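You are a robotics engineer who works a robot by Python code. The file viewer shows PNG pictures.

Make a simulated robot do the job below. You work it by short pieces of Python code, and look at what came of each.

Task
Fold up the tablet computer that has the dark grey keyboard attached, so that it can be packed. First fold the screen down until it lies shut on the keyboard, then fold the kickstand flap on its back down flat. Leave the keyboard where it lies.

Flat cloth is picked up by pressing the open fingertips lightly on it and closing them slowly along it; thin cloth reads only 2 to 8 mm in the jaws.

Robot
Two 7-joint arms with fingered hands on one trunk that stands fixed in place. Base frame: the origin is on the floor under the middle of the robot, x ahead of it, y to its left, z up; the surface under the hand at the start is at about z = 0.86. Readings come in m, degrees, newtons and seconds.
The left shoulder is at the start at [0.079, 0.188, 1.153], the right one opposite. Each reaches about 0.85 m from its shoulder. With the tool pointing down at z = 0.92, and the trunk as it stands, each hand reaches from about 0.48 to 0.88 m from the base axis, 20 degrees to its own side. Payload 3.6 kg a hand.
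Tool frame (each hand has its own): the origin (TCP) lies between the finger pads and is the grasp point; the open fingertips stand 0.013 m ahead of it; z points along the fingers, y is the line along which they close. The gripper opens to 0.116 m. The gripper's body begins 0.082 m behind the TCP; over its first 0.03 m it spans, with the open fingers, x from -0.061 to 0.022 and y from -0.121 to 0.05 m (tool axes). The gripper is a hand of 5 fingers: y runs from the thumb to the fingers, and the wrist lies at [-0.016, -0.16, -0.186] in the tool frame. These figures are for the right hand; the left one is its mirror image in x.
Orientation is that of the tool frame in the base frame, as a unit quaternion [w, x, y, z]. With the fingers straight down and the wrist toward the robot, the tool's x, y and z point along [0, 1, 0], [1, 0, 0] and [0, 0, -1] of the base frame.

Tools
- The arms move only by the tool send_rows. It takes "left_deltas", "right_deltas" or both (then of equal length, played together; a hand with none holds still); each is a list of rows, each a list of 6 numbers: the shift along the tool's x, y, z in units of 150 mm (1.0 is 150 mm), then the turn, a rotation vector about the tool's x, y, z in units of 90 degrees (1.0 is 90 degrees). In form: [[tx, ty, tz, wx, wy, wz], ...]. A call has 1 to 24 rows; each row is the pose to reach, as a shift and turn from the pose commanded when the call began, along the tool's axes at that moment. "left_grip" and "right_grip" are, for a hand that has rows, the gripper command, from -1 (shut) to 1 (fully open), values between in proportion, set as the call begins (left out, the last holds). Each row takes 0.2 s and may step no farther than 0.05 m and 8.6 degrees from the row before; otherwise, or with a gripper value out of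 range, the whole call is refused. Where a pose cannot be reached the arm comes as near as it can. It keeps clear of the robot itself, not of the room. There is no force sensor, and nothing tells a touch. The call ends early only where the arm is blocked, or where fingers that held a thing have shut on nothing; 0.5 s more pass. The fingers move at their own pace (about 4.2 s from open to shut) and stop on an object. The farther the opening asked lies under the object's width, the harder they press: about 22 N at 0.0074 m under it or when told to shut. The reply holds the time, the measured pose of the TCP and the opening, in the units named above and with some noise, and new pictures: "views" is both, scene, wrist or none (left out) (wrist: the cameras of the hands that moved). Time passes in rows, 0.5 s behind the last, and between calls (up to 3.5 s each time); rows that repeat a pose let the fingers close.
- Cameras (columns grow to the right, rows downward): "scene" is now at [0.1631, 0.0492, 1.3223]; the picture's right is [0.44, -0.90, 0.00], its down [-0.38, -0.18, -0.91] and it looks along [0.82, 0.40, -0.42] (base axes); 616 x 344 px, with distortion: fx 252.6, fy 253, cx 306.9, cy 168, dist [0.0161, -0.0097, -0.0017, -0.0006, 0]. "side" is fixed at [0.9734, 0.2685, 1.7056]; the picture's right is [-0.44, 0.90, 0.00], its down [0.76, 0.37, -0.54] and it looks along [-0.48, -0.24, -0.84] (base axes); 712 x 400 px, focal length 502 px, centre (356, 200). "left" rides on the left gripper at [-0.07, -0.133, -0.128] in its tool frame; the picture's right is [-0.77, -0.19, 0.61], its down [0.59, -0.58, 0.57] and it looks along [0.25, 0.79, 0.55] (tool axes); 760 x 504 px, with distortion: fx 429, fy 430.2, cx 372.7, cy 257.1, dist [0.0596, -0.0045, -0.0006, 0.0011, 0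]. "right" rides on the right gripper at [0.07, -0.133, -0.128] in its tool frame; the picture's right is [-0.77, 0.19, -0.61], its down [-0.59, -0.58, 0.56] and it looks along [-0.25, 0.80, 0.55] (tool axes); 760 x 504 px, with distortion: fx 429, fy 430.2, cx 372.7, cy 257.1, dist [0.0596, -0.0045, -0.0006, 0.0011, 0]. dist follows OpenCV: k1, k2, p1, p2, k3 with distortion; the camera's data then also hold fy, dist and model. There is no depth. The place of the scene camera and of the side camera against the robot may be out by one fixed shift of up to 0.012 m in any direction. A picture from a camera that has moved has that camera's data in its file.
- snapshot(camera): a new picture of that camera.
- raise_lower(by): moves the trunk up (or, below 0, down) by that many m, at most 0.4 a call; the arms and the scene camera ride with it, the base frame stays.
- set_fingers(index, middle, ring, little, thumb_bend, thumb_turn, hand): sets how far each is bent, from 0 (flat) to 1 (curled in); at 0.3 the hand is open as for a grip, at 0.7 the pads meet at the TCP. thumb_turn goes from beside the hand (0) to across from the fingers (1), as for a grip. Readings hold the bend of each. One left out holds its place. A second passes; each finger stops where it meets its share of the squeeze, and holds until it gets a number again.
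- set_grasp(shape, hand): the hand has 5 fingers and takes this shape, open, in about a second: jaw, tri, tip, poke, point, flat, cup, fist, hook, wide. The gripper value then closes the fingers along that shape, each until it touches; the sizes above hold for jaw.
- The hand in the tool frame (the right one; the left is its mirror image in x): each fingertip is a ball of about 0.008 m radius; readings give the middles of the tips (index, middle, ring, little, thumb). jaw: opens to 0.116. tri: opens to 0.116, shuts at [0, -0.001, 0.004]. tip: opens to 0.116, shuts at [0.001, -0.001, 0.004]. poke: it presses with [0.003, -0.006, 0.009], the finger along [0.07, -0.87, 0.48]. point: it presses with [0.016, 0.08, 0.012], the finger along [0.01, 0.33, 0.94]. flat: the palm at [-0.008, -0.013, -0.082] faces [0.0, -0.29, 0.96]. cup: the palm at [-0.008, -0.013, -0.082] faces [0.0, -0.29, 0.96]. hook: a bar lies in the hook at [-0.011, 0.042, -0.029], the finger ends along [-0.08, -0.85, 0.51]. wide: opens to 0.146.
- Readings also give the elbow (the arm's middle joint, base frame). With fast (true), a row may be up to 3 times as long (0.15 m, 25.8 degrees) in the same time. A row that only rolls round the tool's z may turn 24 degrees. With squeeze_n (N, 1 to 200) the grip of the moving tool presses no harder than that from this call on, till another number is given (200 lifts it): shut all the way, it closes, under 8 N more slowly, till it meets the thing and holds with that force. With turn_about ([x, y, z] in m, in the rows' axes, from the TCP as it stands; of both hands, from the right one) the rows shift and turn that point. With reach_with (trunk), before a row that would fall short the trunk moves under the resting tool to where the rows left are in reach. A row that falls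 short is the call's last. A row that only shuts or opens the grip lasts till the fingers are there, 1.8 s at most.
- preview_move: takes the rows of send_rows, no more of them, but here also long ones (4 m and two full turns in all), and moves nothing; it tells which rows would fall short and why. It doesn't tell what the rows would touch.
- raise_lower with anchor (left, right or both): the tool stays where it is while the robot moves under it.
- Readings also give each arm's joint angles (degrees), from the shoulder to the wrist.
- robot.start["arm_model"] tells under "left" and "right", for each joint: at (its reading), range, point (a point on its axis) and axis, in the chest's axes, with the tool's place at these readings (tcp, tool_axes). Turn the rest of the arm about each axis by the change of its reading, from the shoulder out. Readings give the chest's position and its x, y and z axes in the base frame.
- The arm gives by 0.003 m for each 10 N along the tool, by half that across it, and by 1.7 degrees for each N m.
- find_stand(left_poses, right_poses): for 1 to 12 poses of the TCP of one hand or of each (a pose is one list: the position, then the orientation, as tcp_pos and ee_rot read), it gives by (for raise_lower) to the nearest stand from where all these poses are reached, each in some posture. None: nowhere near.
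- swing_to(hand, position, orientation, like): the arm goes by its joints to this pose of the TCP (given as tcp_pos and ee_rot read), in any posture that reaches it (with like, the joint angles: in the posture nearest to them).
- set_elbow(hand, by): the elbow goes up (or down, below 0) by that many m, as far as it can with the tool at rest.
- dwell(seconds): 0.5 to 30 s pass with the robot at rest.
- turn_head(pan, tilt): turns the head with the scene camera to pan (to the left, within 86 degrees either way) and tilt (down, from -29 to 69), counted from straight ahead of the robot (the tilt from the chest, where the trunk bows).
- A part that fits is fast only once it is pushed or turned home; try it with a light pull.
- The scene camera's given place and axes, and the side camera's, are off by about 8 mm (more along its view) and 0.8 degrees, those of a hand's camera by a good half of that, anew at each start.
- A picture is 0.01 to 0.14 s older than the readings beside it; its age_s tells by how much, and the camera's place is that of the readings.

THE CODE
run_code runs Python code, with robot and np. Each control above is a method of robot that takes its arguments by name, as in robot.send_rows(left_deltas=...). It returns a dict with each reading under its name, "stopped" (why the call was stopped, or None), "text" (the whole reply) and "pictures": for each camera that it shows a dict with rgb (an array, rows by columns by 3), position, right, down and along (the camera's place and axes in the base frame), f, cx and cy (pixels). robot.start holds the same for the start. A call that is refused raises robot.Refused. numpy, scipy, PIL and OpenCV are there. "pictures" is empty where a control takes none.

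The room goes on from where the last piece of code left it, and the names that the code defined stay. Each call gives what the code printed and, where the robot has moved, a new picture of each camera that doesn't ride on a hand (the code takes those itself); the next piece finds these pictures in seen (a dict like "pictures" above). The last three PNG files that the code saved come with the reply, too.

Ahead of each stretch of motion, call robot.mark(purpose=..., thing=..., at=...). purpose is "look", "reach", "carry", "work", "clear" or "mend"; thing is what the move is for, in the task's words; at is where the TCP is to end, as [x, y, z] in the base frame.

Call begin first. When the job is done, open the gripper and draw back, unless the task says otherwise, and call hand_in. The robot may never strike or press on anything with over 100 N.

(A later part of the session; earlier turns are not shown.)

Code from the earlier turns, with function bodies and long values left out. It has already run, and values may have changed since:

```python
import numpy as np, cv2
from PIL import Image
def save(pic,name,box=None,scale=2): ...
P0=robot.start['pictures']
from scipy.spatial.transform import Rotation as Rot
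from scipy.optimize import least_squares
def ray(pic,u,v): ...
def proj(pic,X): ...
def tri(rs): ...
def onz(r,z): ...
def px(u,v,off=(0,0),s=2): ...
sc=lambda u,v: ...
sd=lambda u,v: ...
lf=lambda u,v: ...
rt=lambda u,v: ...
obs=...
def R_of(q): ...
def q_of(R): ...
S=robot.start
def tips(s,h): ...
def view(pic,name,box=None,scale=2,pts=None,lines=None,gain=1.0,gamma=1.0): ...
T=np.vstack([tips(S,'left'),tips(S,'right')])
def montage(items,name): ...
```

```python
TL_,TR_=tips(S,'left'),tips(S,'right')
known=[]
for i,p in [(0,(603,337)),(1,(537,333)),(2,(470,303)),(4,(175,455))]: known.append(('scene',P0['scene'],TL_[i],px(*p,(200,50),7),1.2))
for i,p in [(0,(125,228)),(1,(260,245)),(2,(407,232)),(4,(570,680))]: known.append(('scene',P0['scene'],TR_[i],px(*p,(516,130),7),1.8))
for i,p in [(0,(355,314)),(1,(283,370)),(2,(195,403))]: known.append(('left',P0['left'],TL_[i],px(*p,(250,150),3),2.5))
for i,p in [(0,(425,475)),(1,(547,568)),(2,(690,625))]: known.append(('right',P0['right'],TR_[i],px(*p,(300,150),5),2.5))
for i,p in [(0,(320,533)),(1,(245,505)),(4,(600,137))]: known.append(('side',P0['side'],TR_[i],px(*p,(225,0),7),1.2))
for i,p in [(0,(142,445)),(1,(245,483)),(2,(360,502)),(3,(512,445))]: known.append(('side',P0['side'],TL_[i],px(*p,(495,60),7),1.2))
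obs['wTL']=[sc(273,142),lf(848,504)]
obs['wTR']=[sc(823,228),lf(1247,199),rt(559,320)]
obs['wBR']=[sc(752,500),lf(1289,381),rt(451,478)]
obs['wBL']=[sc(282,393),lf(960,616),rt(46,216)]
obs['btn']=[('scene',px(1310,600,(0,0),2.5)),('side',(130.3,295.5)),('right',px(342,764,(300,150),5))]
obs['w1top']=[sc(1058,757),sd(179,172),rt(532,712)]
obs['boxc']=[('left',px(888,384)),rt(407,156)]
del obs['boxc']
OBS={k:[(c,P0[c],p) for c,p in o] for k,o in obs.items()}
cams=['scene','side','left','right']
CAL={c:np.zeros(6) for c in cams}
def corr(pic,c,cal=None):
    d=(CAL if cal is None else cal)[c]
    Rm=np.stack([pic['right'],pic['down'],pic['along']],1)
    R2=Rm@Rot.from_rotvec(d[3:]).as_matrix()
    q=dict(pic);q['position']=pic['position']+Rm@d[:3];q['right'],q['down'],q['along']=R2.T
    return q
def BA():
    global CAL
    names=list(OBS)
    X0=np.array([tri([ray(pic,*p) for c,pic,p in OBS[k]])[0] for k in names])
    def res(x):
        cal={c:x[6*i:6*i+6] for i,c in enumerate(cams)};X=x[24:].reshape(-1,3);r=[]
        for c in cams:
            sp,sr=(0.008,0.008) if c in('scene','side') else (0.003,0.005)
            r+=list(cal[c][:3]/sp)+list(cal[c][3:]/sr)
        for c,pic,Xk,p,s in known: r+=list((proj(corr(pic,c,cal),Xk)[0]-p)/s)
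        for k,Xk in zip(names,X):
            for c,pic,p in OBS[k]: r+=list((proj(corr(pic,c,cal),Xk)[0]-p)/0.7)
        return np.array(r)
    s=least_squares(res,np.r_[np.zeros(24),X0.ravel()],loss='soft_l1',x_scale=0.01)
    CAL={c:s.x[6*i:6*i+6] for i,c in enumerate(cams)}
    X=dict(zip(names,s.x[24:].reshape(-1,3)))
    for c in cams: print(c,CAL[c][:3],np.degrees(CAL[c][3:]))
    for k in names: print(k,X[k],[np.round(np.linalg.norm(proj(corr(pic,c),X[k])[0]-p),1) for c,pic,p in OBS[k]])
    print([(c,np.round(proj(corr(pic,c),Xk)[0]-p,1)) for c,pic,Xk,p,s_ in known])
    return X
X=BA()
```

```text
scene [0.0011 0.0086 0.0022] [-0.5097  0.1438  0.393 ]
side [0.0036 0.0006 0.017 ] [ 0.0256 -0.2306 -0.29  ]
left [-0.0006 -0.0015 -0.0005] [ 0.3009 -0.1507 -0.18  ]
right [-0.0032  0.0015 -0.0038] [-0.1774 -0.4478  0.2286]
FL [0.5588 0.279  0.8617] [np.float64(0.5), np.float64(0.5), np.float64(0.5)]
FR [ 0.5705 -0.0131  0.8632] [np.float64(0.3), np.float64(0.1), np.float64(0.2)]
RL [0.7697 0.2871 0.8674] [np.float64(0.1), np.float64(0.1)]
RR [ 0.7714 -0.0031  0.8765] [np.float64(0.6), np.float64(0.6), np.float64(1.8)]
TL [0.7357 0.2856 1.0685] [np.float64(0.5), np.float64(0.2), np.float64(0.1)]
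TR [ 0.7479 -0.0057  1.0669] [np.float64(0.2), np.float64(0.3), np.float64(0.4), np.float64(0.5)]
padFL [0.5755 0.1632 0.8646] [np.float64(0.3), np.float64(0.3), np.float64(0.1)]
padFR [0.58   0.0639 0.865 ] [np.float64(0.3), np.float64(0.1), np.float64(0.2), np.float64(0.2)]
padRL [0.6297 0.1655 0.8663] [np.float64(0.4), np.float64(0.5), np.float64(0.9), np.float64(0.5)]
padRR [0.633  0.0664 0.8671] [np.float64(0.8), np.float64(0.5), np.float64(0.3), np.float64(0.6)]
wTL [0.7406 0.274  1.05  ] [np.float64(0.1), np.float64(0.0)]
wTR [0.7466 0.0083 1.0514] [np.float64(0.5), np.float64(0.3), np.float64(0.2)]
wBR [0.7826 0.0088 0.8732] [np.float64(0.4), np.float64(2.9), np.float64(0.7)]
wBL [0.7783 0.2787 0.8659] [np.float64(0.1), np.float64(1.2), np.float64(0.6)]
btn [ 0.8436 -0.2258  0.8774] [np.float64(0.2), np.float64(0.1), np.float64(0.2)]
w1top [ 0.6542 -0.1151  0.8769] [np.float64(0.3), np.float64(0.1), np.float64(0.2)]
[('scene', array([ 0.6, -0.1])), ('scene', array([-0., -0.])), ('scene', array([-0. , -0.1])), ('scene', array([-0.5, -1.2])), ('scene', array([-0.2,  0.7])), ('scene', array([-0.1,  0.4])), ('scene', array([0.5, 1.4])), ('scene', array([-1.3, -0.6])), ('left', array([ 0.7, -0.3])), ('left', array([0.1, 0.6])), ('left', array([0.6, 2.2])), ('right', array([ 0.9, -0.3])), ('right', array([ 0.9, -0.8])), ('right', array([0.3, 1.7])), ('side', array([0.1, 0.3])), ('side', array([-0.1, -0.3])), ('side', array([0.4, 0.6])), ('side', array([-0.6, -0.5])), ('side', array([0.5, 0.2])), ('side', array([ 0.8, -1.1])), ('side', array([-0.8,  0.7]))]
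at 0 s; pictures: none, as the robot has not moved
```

```python
C0={c:corr(P0[c],c) for c in cams}
ev=((X['FL']-X['FR'])+(X['TL']-X['TR']));ev[2]=0;ev/=np.linalg.norm(ev)
eu=np.array([ev[1],-ev[0],0]);ez=np.array([0,0,1.])
O=(X['FL']+X['FR'])/2;O[2]=0
print(eu,ev,O,np.degrees(np.arctan2(eu[1],eu[0])))
loc=lambda P:np.array([(P-O)@eu,(P-O)@ev,P[2]])
W=lambda u,v,z:O+u*eu+v*ev+z*ez
for k in X: print(k,loc(X[k]))
def onv(r,v):
    o,d=r;return o+d*(v-(o-O)@ev)/(d@ev)
for n,p in dict(TRf=(197,260),TRb=(189,277),kh=(215,471),kf=(97,741),kbR=(405,342)).items():
    print(n,[loc(onv(ray(C0['side'],*sd(*p)[1]),v)) for v in(-0.144,-0.146,-0.148)])
for n,p in dict(b1=(335,672),b2=(868,915),kf=(97,741),kf2=(600,1000)).items():
    print(n,loc(onz(ray(C0['side'],*sd(*p)[1]),0.858)))
for c,p in [lf(1318,381),rt(462,490),lf(1307,375),rt(466,486),sc(780,515),sc(782,500)]:
    print(c,loc(onv(ray(C0[c],*p),-0.146)))
view(C0['left'],'a.png',(560,50,760,260),6,gamma=0.7)
view(C0['right'],'b.png',(130,130,330,300),6,gamma=0.7)
view(C0['side'],'c.png',(215,240,465,400),6,gamma=0.7,gain=1.4)
```

```text
[0.9992 0.0408 0.    ] [-0.0408  0.9992  0.    ] [0.5646 0.133  0.    ] 2.3385425505563755
FL [0.0002 0.1462 0.8617]
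FR [-0.0002 -0.1462  0.8632]
RL [0.2112 0.1456 0.8674]
RR [ 0.201  -0.1444  0.8765]
TL [0.1772 0.1455 1.0685]
TR [ 0.1775 -0.146   1.0669]
padFL [0.0121 0.0298 0.8646]
padFR [ 0.0125 -0.0696  0.865 ]
padRL [0.0663 0.0298 0.8663]
padRR [ 0.0655 -0.0693  0.8671]
wTL [0.1815 0.1338 1.05  ]
wTR [ 0.1767 -0.132   1.0514]
wBR [ 0.2127 -0.1329  0.8732]
wBL [0.2194 0.1369 0.8659]
btn [ 0.2641 -0.3699  0.8774]
w1top [ 0.0793 -0.2515  0.8769]
TRf [array([ 0.1791, -0.144 ,  1.0723]), array([ 0.1774, -0.146 ,  1.0676]), array([ 0.1757, -0.148 ,  1.0629])]
TRb [array([ 0.1839, -0.144 ,  1.0707]), array([ 0.1822, -0.146 ,  1.066 ]), array([ 0.1806, -0.148 ,  1.0613])]
kh [array([ 0.2028, -0.144 ,  0.9742]), array([ 0.2013, -0.146 ,  0.9688]), array([ 0.1998, -0.148 ,  0.9633])]
kf [array([ 0.2824, -0.144 ,  0.943 ]), array([ 0.2815, -0.146 ,  0.9373]), array([ 0.2806, -0.148 ,  0.9316])]
kbR [array([ 0.1046, -0.144 ,  0.8735]), array([ 0.1023, -0.146 ,  0.8673]), array([ 0.1   , -0.148 ,  0.8611])]
b1 [ 0.2159 -0.113   0.858 ]
b2 [0.2155 0.0809 0.858 ]
kf [ 0.2686 -0.1738  0.858 ]
kf2 [0.2737 0.0139 0.858 ]
left [ 0.2044 -0.146   0.8715]
right [ 0.8165 -0.146   0.265 ]
left [ 0.214  -0.146   0.8715]
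right [ 0.579  -0.146   0.5119]
scene [ 0.2054 -0.146   0.8723]
scene [ 0.2116 -0.146   0.8776]
at 0 s; pictures: a.png, b.png, c.png
```

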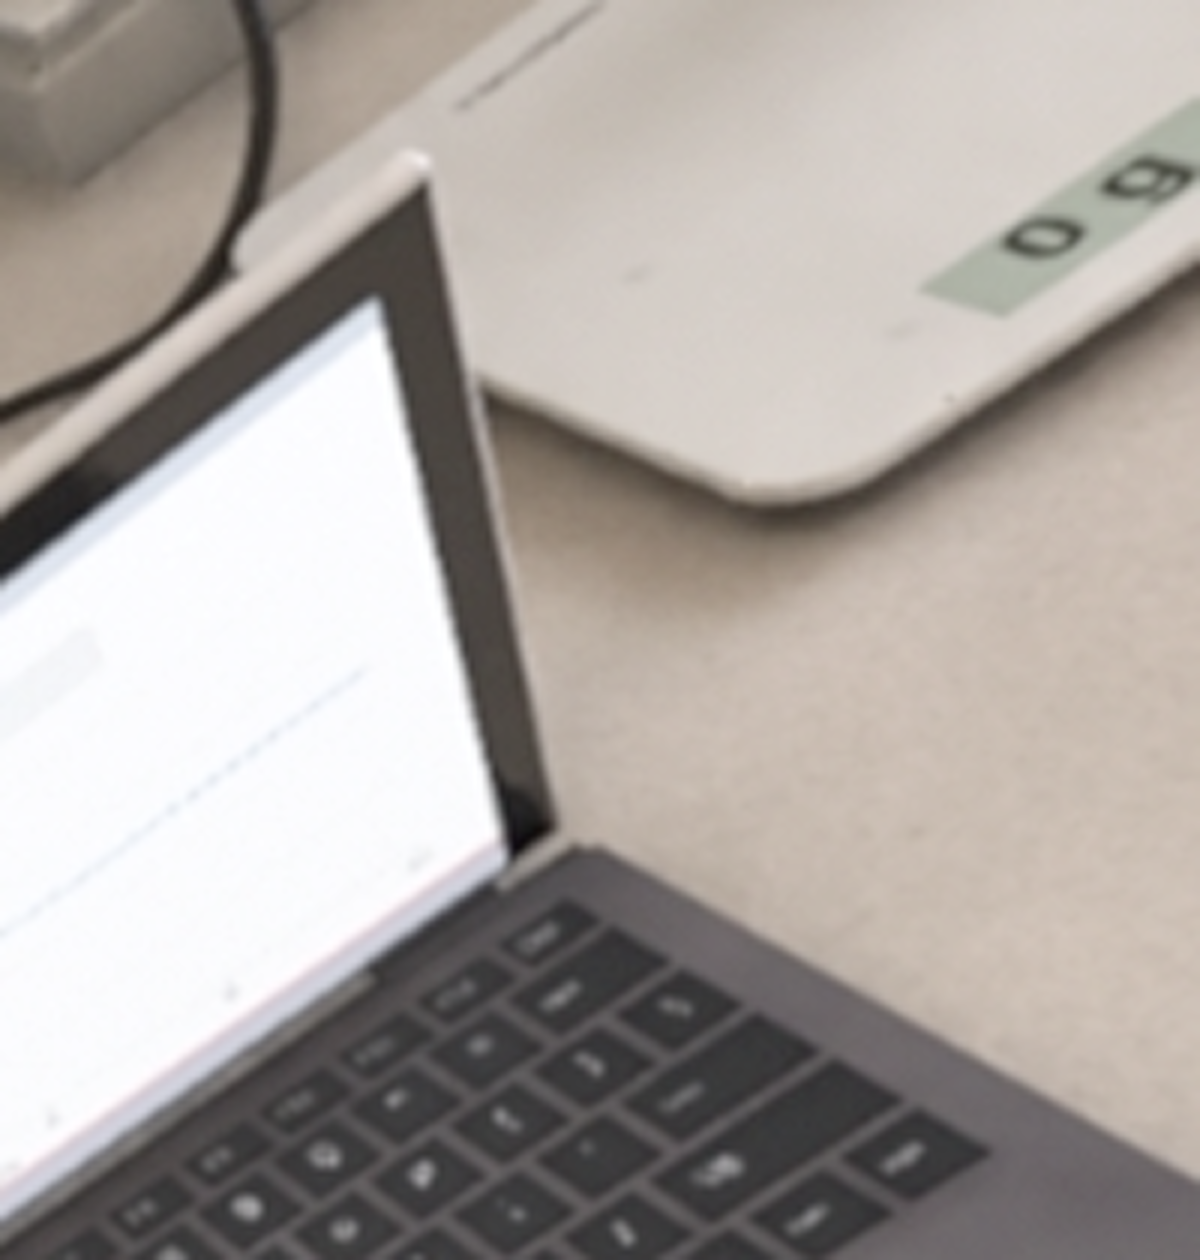

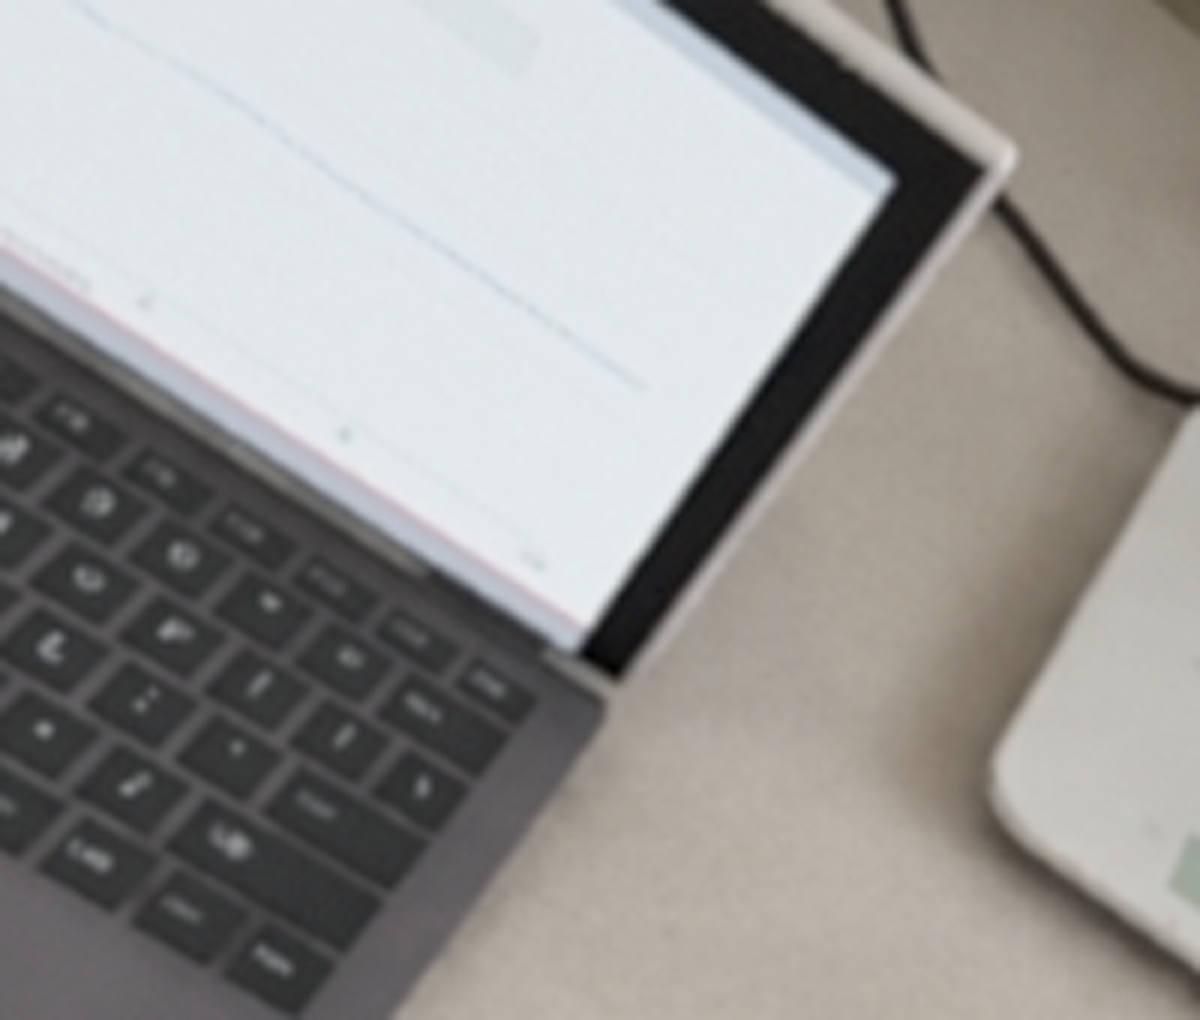

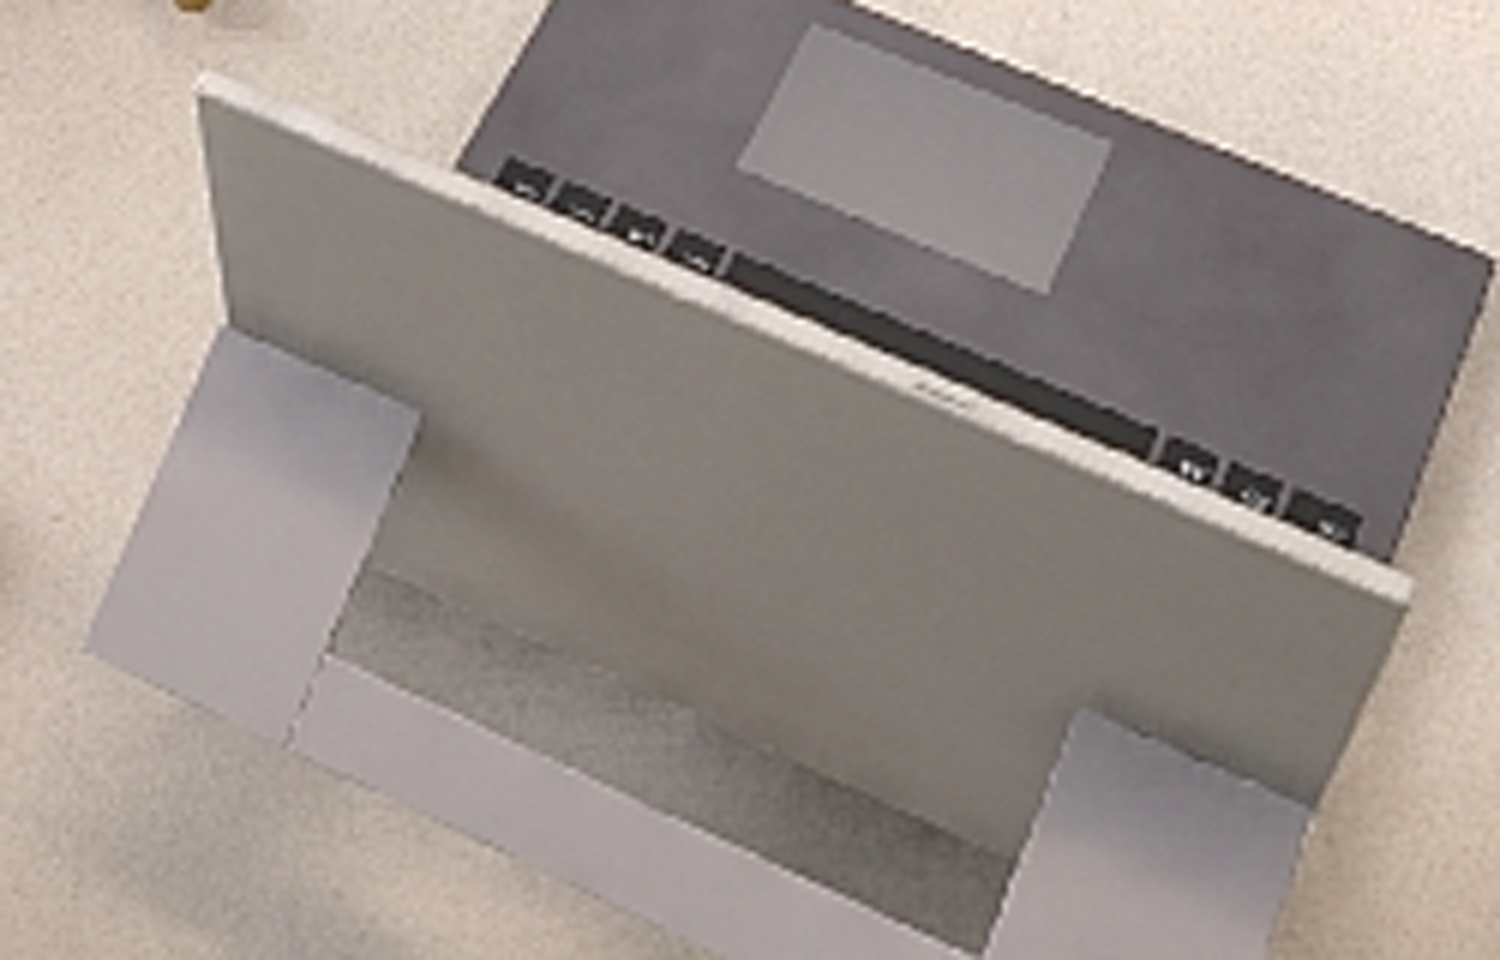

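```python
from scipy.spatial.transform import Slerp
print('button',[loc(onz(ray(C0['side'],*sd(*p)[1]),1.068)) for p in [(787,520),(838,540)]])
# kickstand plane
kh=np.array([0.2013,0.9688]);kf=np.array([0.2815,0.9373]);kd=(kf-kh)/np.linalg.norm(kf-kh);kn=-kd[1]*eu+kd[0]*ez
for p in [(375,545),(298,745),(263,822),(925,790),(1120,876),(845,997)]:
    o,d=ray(C0['side'],*sd(*p)[1]);Pk=o+d*((W(kh[0],0,kh[1])-o)@kn)/(d@kn);l=loc(Pk);print(l,(l[[0,2]]-kh)@kd)
def Rtool(pitch):  # pitch>0: fingers point forward
    a=np.radians(pitch);z=np.sin(a)*eu-np.cos(a)*ez;x=ev;return np.stack([x,np.cross(z,x),z],1)
CMD={'left':(np.array(S['left_tcp_pos']),R_of([0,.70711,.70711,0]))}
def rows_of(poses,h='left'):
    p0,R0=CMD[h]
    return [list(map(float,np.r_[R0.T@(p-p0)/0.15,Rot.from_matrix(R0.T@R).as_rotvec()/(np.pi/2)])) for p,R in poses]
def go(poses,h='left',**kw):
    r=robot.send_rows(**{h+'_deltas':rows_of(poses,h)},**kw)
    CMD[h]=poses[-1]
    print('stopped',r['stopped'],'t',r['time'],'err',np.array(r[h+'_tcp_pos'])-poses[-1][0],np.degrees(Rot.from_matrix(R_of(r[h+'_ee_rot'])@poses[-1][1].T).as_rotvec()))
    print('bend',r[h+'_bend'],'joints',r[h+'_joint angles'],'elbow',r[h+'_elbow'])
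    print('tips',np.array([loc(t) for t in tips(r,h)]))
    return r
MID=np.array([0.010,0.066,0.0045])
def pose_tip(u,v,z,pitch):
    R=Rtool(pitch);return (W(u,v,z)-R@MID,R)
H=np.array([0.211,0.871])
def lid_uz(th,s,n=0.0165):
    a=np.radians(th);return H+s*np.array([-np.cos(a),np.sin(a)])+n*np.array([np.sin(a),np.cos(a)])
V=-0.015
def ease(N): 
    t=np.arange(1,N+1)/N;return t*t*(3-2*t)
t0=loc(CMD['left'][0]+CMD['left'][1]@MID)
e=lid_uz(79.7,0.180,0.0165+0.016)
B=np.array([t0,[0.12,V+0.03,1.22],[e[0]+0.012,V,1.17],[e[0],V,e[1]]])
bez=lambda B,t:(1-t)**3*B[0]+3*t*(1-t)**2*B[1]+3*t*t*(1-t)*B[2]+t**3*B[3]
sl=Slerp([0,1],Rot.from_matrix([CMD['left'][1],Rtool(0)]))
reach=[]
for t in ease(15):
    R=sl(t).as_matrix();b=bez(B,t);reach.append((W(*b)-R@MID,R));print(b)
print(np.linalg.norm(np.diff([p for p,R in reach],axis=0),axis=1))
def lid_pose(th,dn=0):
    f=(79.7-th)/82.2
    uz=lid_uz(th,0.180-0.024*f,0.0165+dn);return pose_tip(uz[0],V,uz[1],0)
test=reach+[lid_pose(t) for t in (65,50,35,20,8,-2.5)]+[pose_tip(0.13,0,0.95,-3),pose_tip(0.185,0,0.89,-3)]
print(robot.preview_move(left_deltas=rows_of(test))['text'])
```

```text
button [array([0.1801, 0.0333, 1.068 ]), array([0.1797, 0.0475, 1.068 ])]
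[ 0.2021 -0.0902  0.9685] 0.0008058128905063832
[ 0.2596 -0.0879  0.9459] 0.06260793291964427
[ 0.2819 -0.0886  0.9371] 0.08662555708361867
[0.2022 0.0876 0.9684] 0.0009754070222638152
[0.2021 0.1462 0.9685] 0.0008164884518879644
[0.2587 0.0875 0.9463] 0.061647864890962925
[-0.0273  0.1408  1.2414]
[-0.0112  0.1274  1.2388]
[0.0129 0.1082 1.2344]
[0.0425 0.0859 1.2278]
[0.0747 0.0632 1.2187]
[0.1071 0.0421 1.2068]
[0.1372 0.024  1.1919]
[0.1631 0.0097 1.174 ]
[ 0.1836 -0.0008  1.1536]
[ 0.1981 -0.0077  1.1315]
[ 0.2069 -0.0118  1.1091]
[ 0.2109 -0.0139  1.088 ]
[ 0.2117 -0.0148  1.0704]
[ 0.2112 -0.015   1.0583]
[ 0.2108 -0.015   1.0539]
[0.0212 0.0313 0.0377 0.0406 0.0406 0.0383 0.0347 0.0309 0.0274 0.0245
 0.0216 0.0177 0.0121 0.0044]
every row is in reach
left fingertips at the last pose, as now bent (base frame): [[0.75, 0.122, 0.89], [0.749, 0.141, 0.89], [0.749, 0.159, 0.895], [0.749, 0.175, 0.915], [0.617, 0.125, 0.898]]
at 0 s; pictures: scene, side
```

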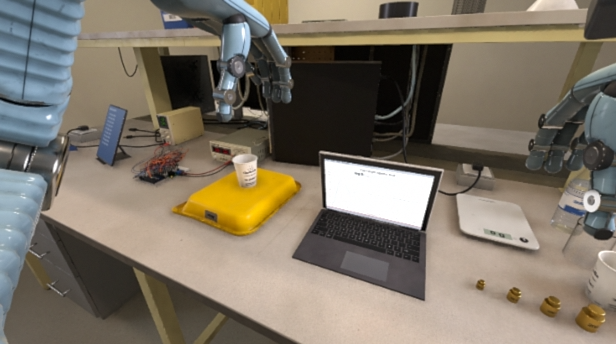

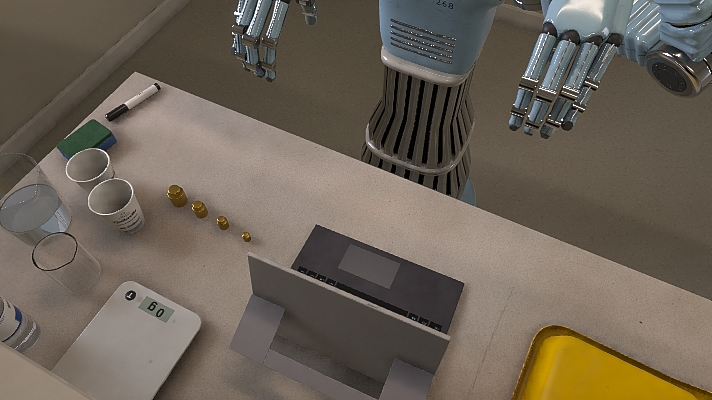

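```python
V=-0.02
B=np.array([t0,[0.12,V+0.03,1.21],[e[0]+0.012,V,1.16],[e[0],V,e[1]]])
reach=[]
for t in ease(15):
    R=sl(t).as_matrix();b=bez(B,t);reach.append((W(*b)-R@MID,R))
robot.mark(purpose='reach',thing='screen of the tablet computer',at=[float(a) for a in reach[-1][0]])
r=go(reach,views='wrist')
def model(th,ka,du=0):
    a=np.radians(th);rr=np.array([-np.cos(a),np.sin(a)]);nn=np.array([np.sin(a),np.cos(a)])
    Pt=lambda s,n,v:W((H+s*rr+n*nn)[0]+du,v,(H+s*rr+n*nn)[1])
    L=[[W(0+du,-.146,.8635),W(0+du,.146,.8635),W(.205+du,.146,.872),W(.205+du,-.146,.872),W(0+du,-.146,.8635)]]
    L.append([Pt(0,.0085,-.146),Pt(.199,.0085,-.146),Pt(.199,.0085,.146),Pt(0,.0085,.146),Pt(0,.0085,-.146)])
    k=np.radians(ka);K=lambda l,v:Pt(.098-l*np.cos(k),.0085+l*np.sin(k),v)
    L.append([K(0,-.146),K(.087,-.146),K(.087,.146),K(0,.146),K(0,.088),K(.062,.088),K(.062,-.088),K(0,-.088),K(0,-.146)])
    return L
def snap(c): return corr(robot.snapshot(camera=c)['pictures'][c],c)
pl=corr(r['pictures']['left'],'left');pr=snap('right');ps=snap('side')
view(pl,'a.png',None,1.5,tips(r,'left'),model(79.7,58))
view(pr,'b.png',None,1.5,tips(r,'left'),model(79.7,58))
view(ps,'c.png',(210,150,490,400),4,tips(r,'left'),model(79.7,58),gamma=.7)
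```

```text
stopped None t 3.8 err [-0.0001 -0.0001 -0.0007] [-0.0827  0.0794 -0.3938]
bend [0.3, 0.3, 0.3, 0.3, 0.3, 0.98] joints [82.7, 46.0, -46.5, 84.5, 45.5, -80.8, 51.0] elbow [0.3654, 0.315, 1.1475]
tips [[ 0.2105 -0.0398  1.0525]
 [ 0.211  -0.0205  1.0519]
 [ 0.2103 -0.0028  1.0578]
 [ 0.211   0.0138  1.0774]
 [ 0.0775 -0.0292  1.0542]]
at 4 s; pictures: scene, side, a.png, b.png, c.png
```

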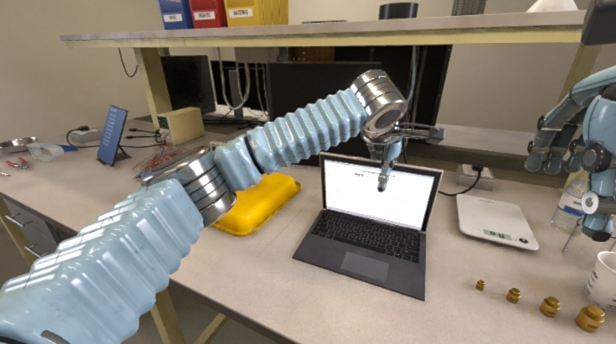

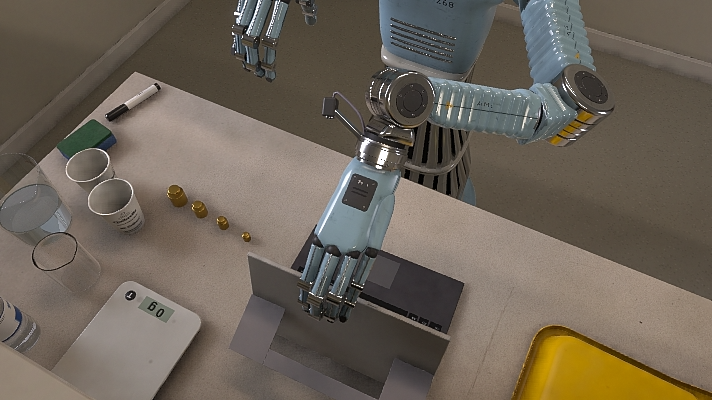

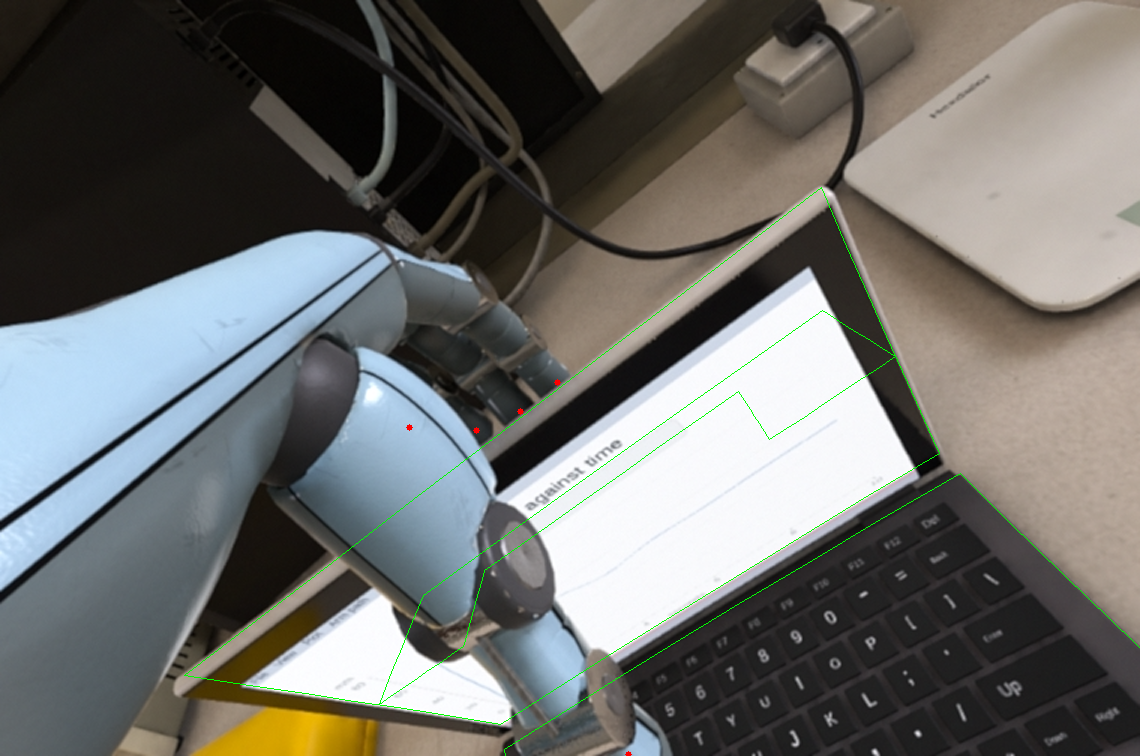

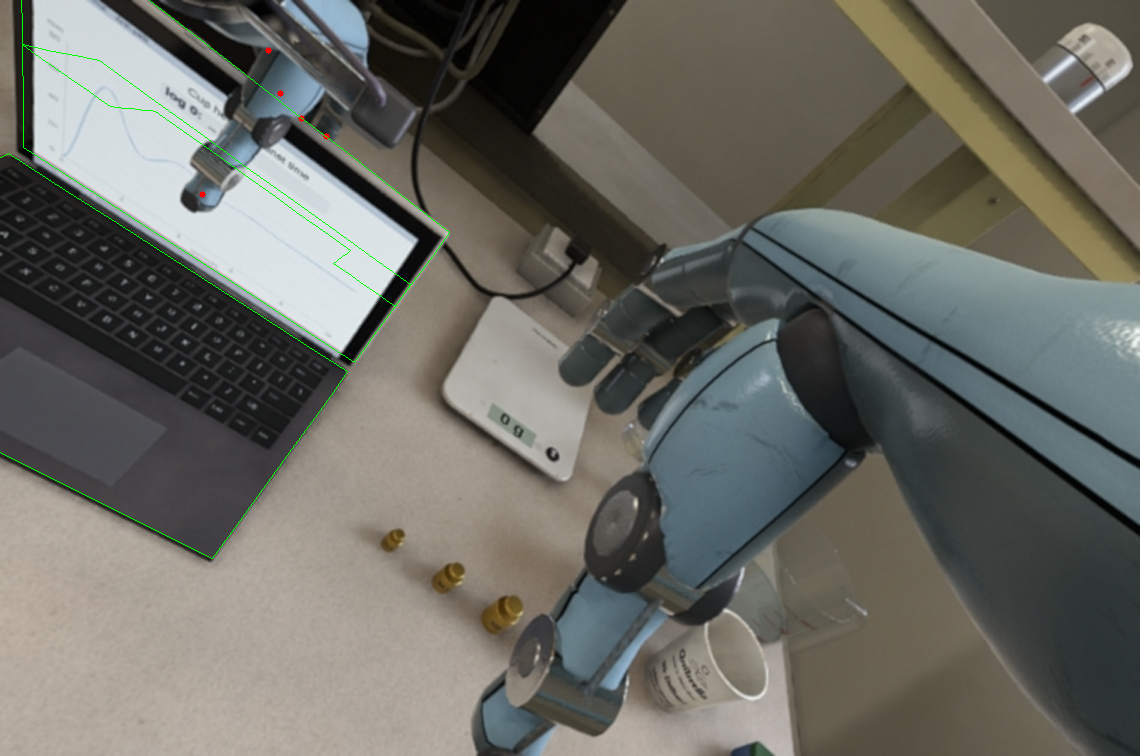

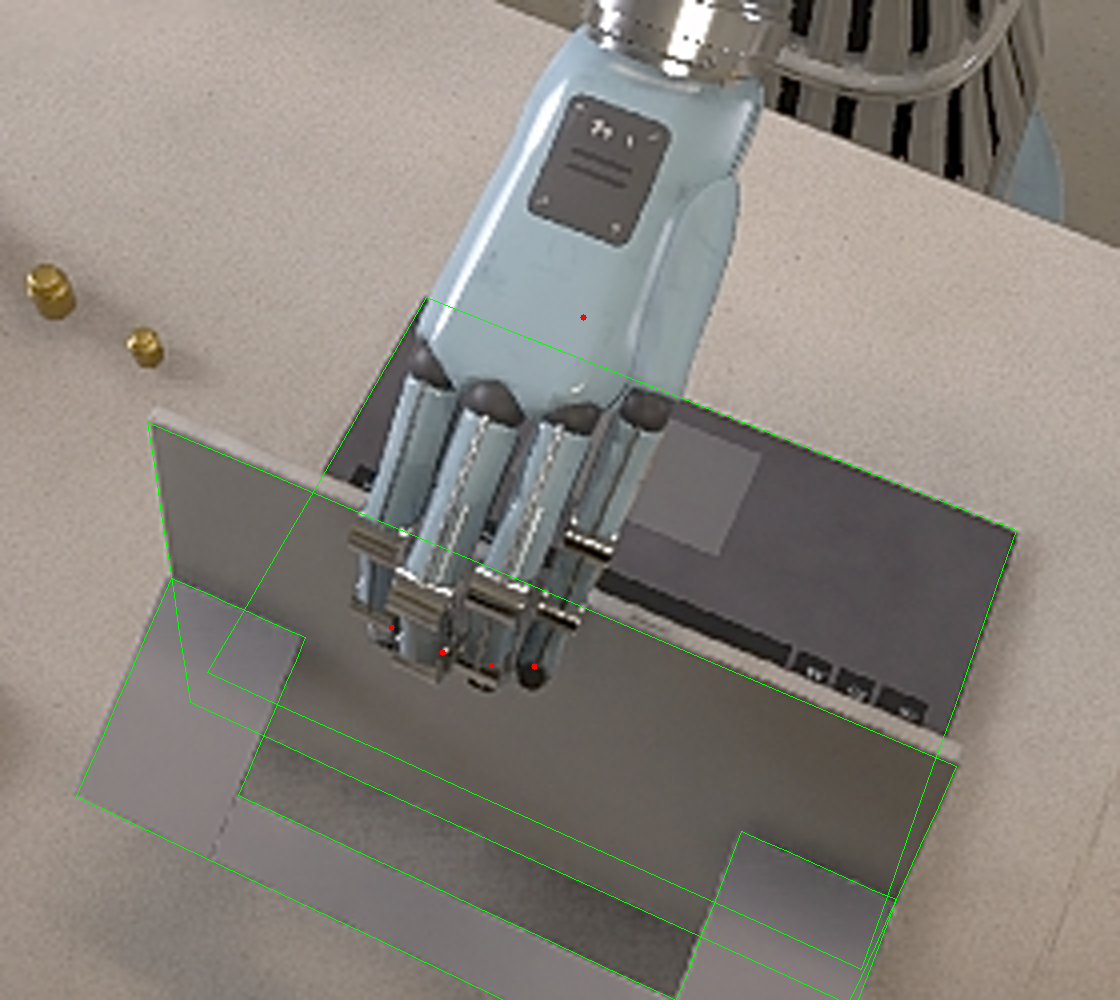

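```python
robot.mark(purpose='work',thing='screen of the tablet computer',at=[float(a) for a in lid_pose(-2.5)[0]])
ths=[83,80.5,78,75,71.5,67.5,63.5,59.5,55.5,52,49.5]
r=go([lid_pose(t) for t in ths],views='wrist')
def show(r,th,ka,du=0):
    global pl,pr,ps,pc
    pl=corr(r['pictures']['left'],'left');pr=snap('right');ps=snap('side');pc=snap('scene')
    view(pl,'a.png',None,1.5,tips(r,'left'),model(th,ka,du))
    view(pr,'b.png',(0,0,380,420),2.5,tips(r,'left'),model(th,ka,du),gamma=.8)
    view(ps,'c.png',(230,150,510,400),4,tips(r,'left'),model(th,ka,du),gamma=.7)
show(r,49.5,58)
```

```text
stopped None t 6.3 err [-0.0012  0.0001 -0.0004] [-0.162  -0.0033 -0.3938]
bend [0.3, 0.3, 0.3, 0.3, 0.3, 0.98] joints [72.3, 53.0, -44.8, 112.4, 42.3, -90.3, 65.2] elbow [0.3326, 0.3638, 1.1107]
tips [[ 0.111  -0.0395  1.0109]
 [ 0.1115 -0.0202  1.0103]
 [ 0.1109 -0.0025  1.0161]
 [ 0.1115  0.014   1.0358]
 [-0.0219 -0.0289  1.0124]]
at 6 s; pictures: scene, side, a.png, b.png, c.png
```

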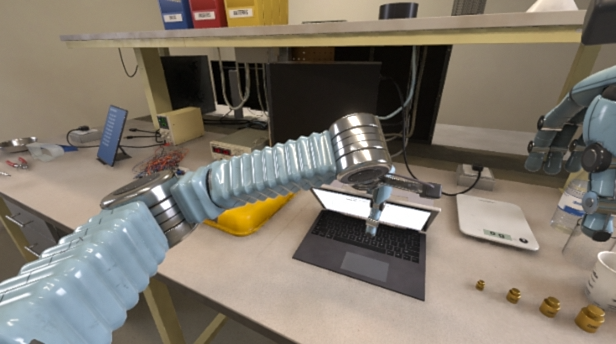

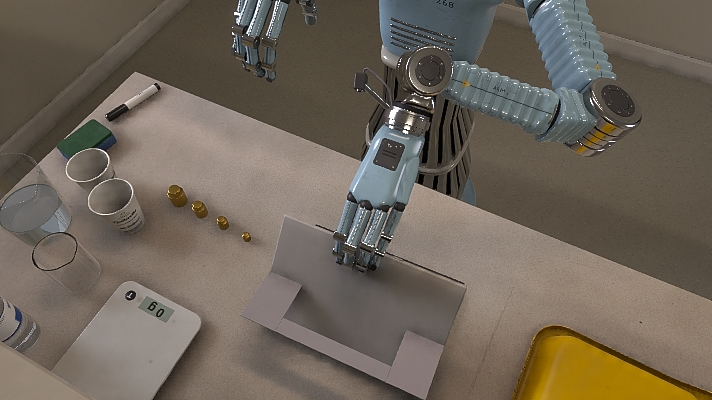

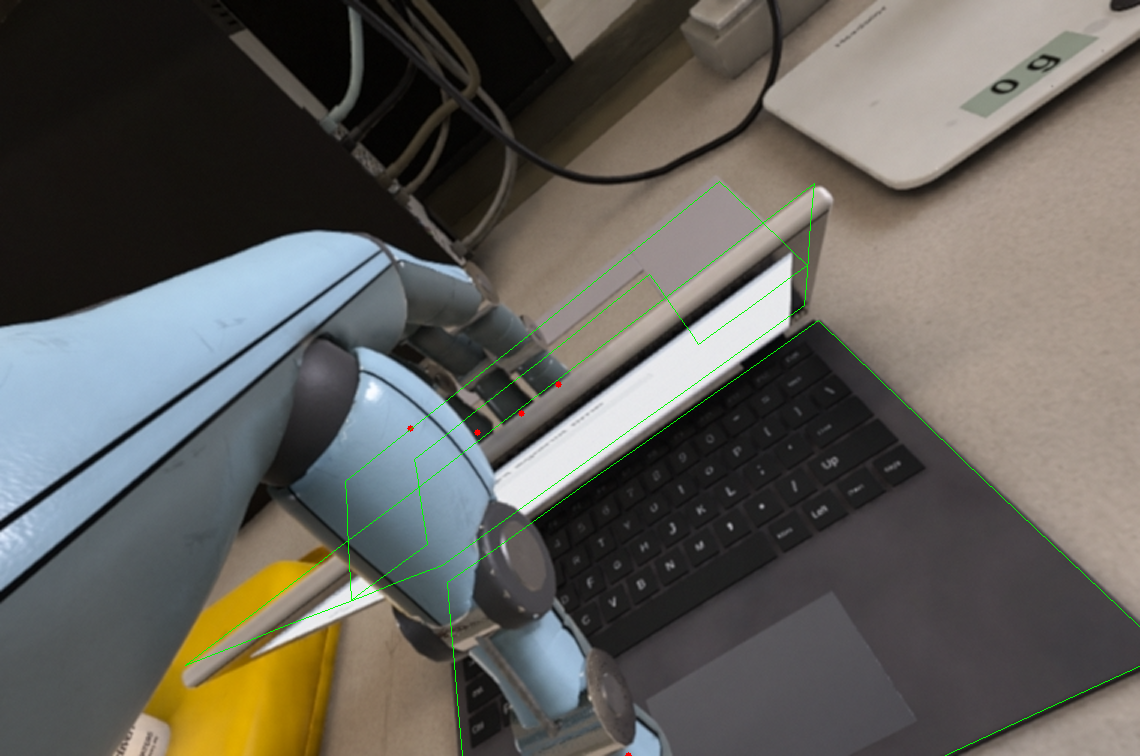

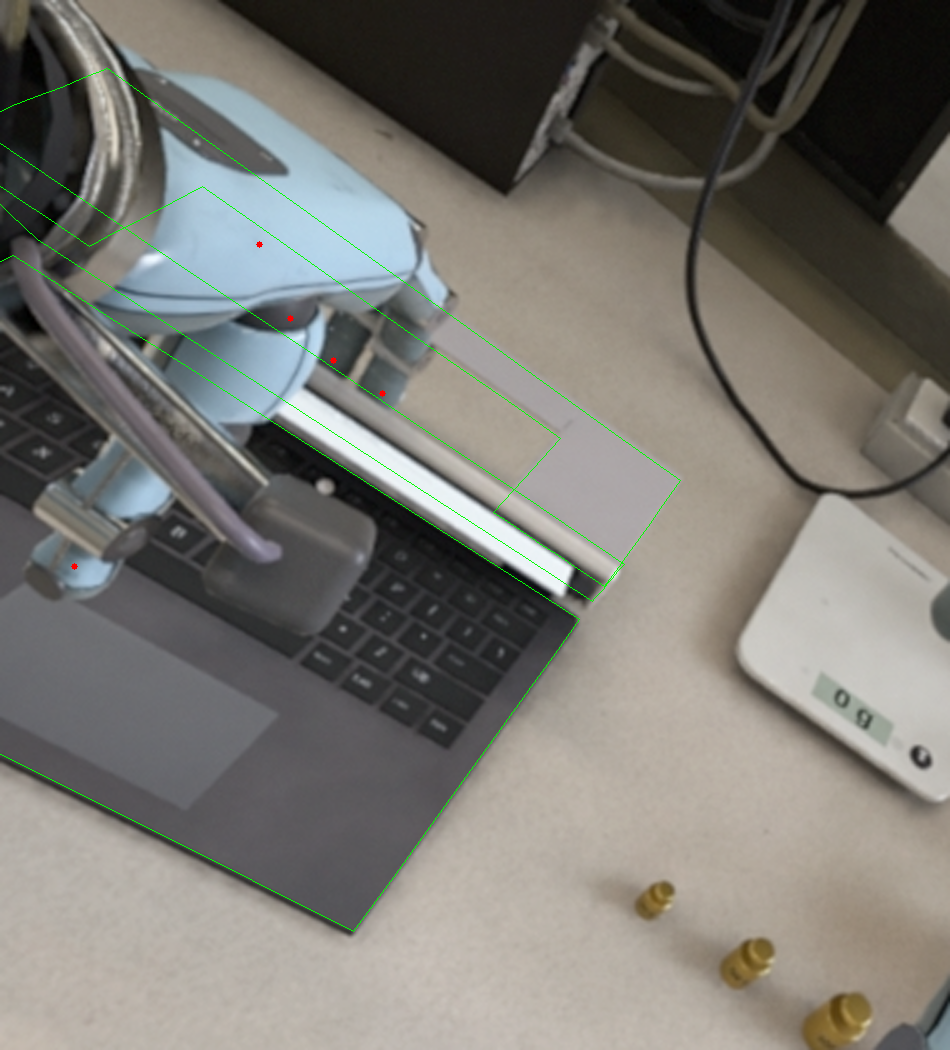

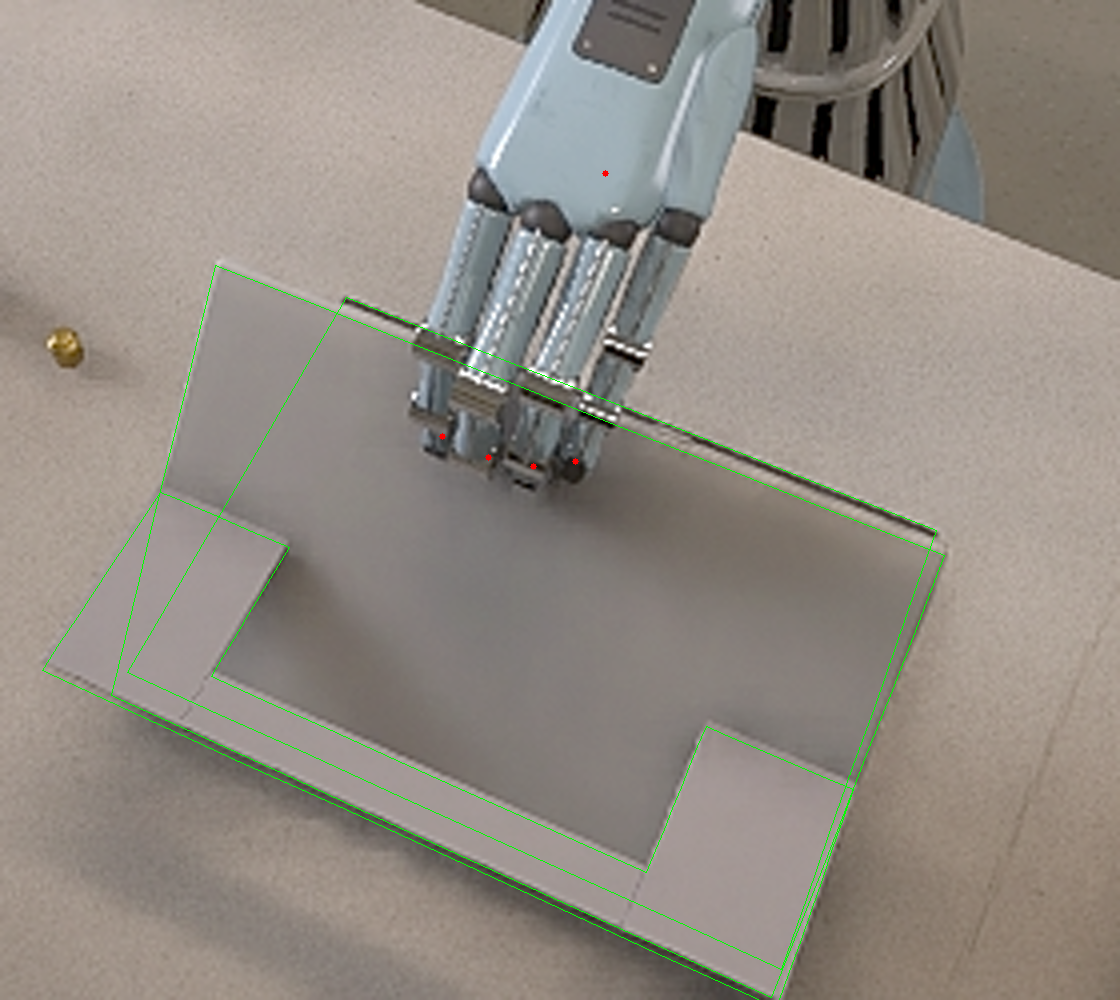

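```python
ths=[47,43,38.5,33.5,28.5,23.5,18.5,14,10,6.5,3.7,1.5,0]
r=go([lid_pose(t) for t in ths],views='wrist')
show(r,0,58)
```

```text
stopped None t 9.5 err [-0.0007 -0.0006 -0.0005] [-0.2447  0.0761 -0.3938]
bend [0.3, 0.3, 0.3, 0.3, 0.3, 0.98] joints [57.7, 53.3, -53.3, 124.2, 26.2, -87.2, 76.2] elbow [0.3008, 0.3848, 1.0463]
tips [[ 0.0534 -0.0403  0.8863]
 [ 0.054  -0.021   0.8857]
 [ 0.0533 -0.0033  0.8915]
 [ 0.0539  0.0133  0.9111]
 [-0.0795 -0.0297  0.888 ]]
at 10 s; pictures: scene, side, a.png, b.png, c.png
```

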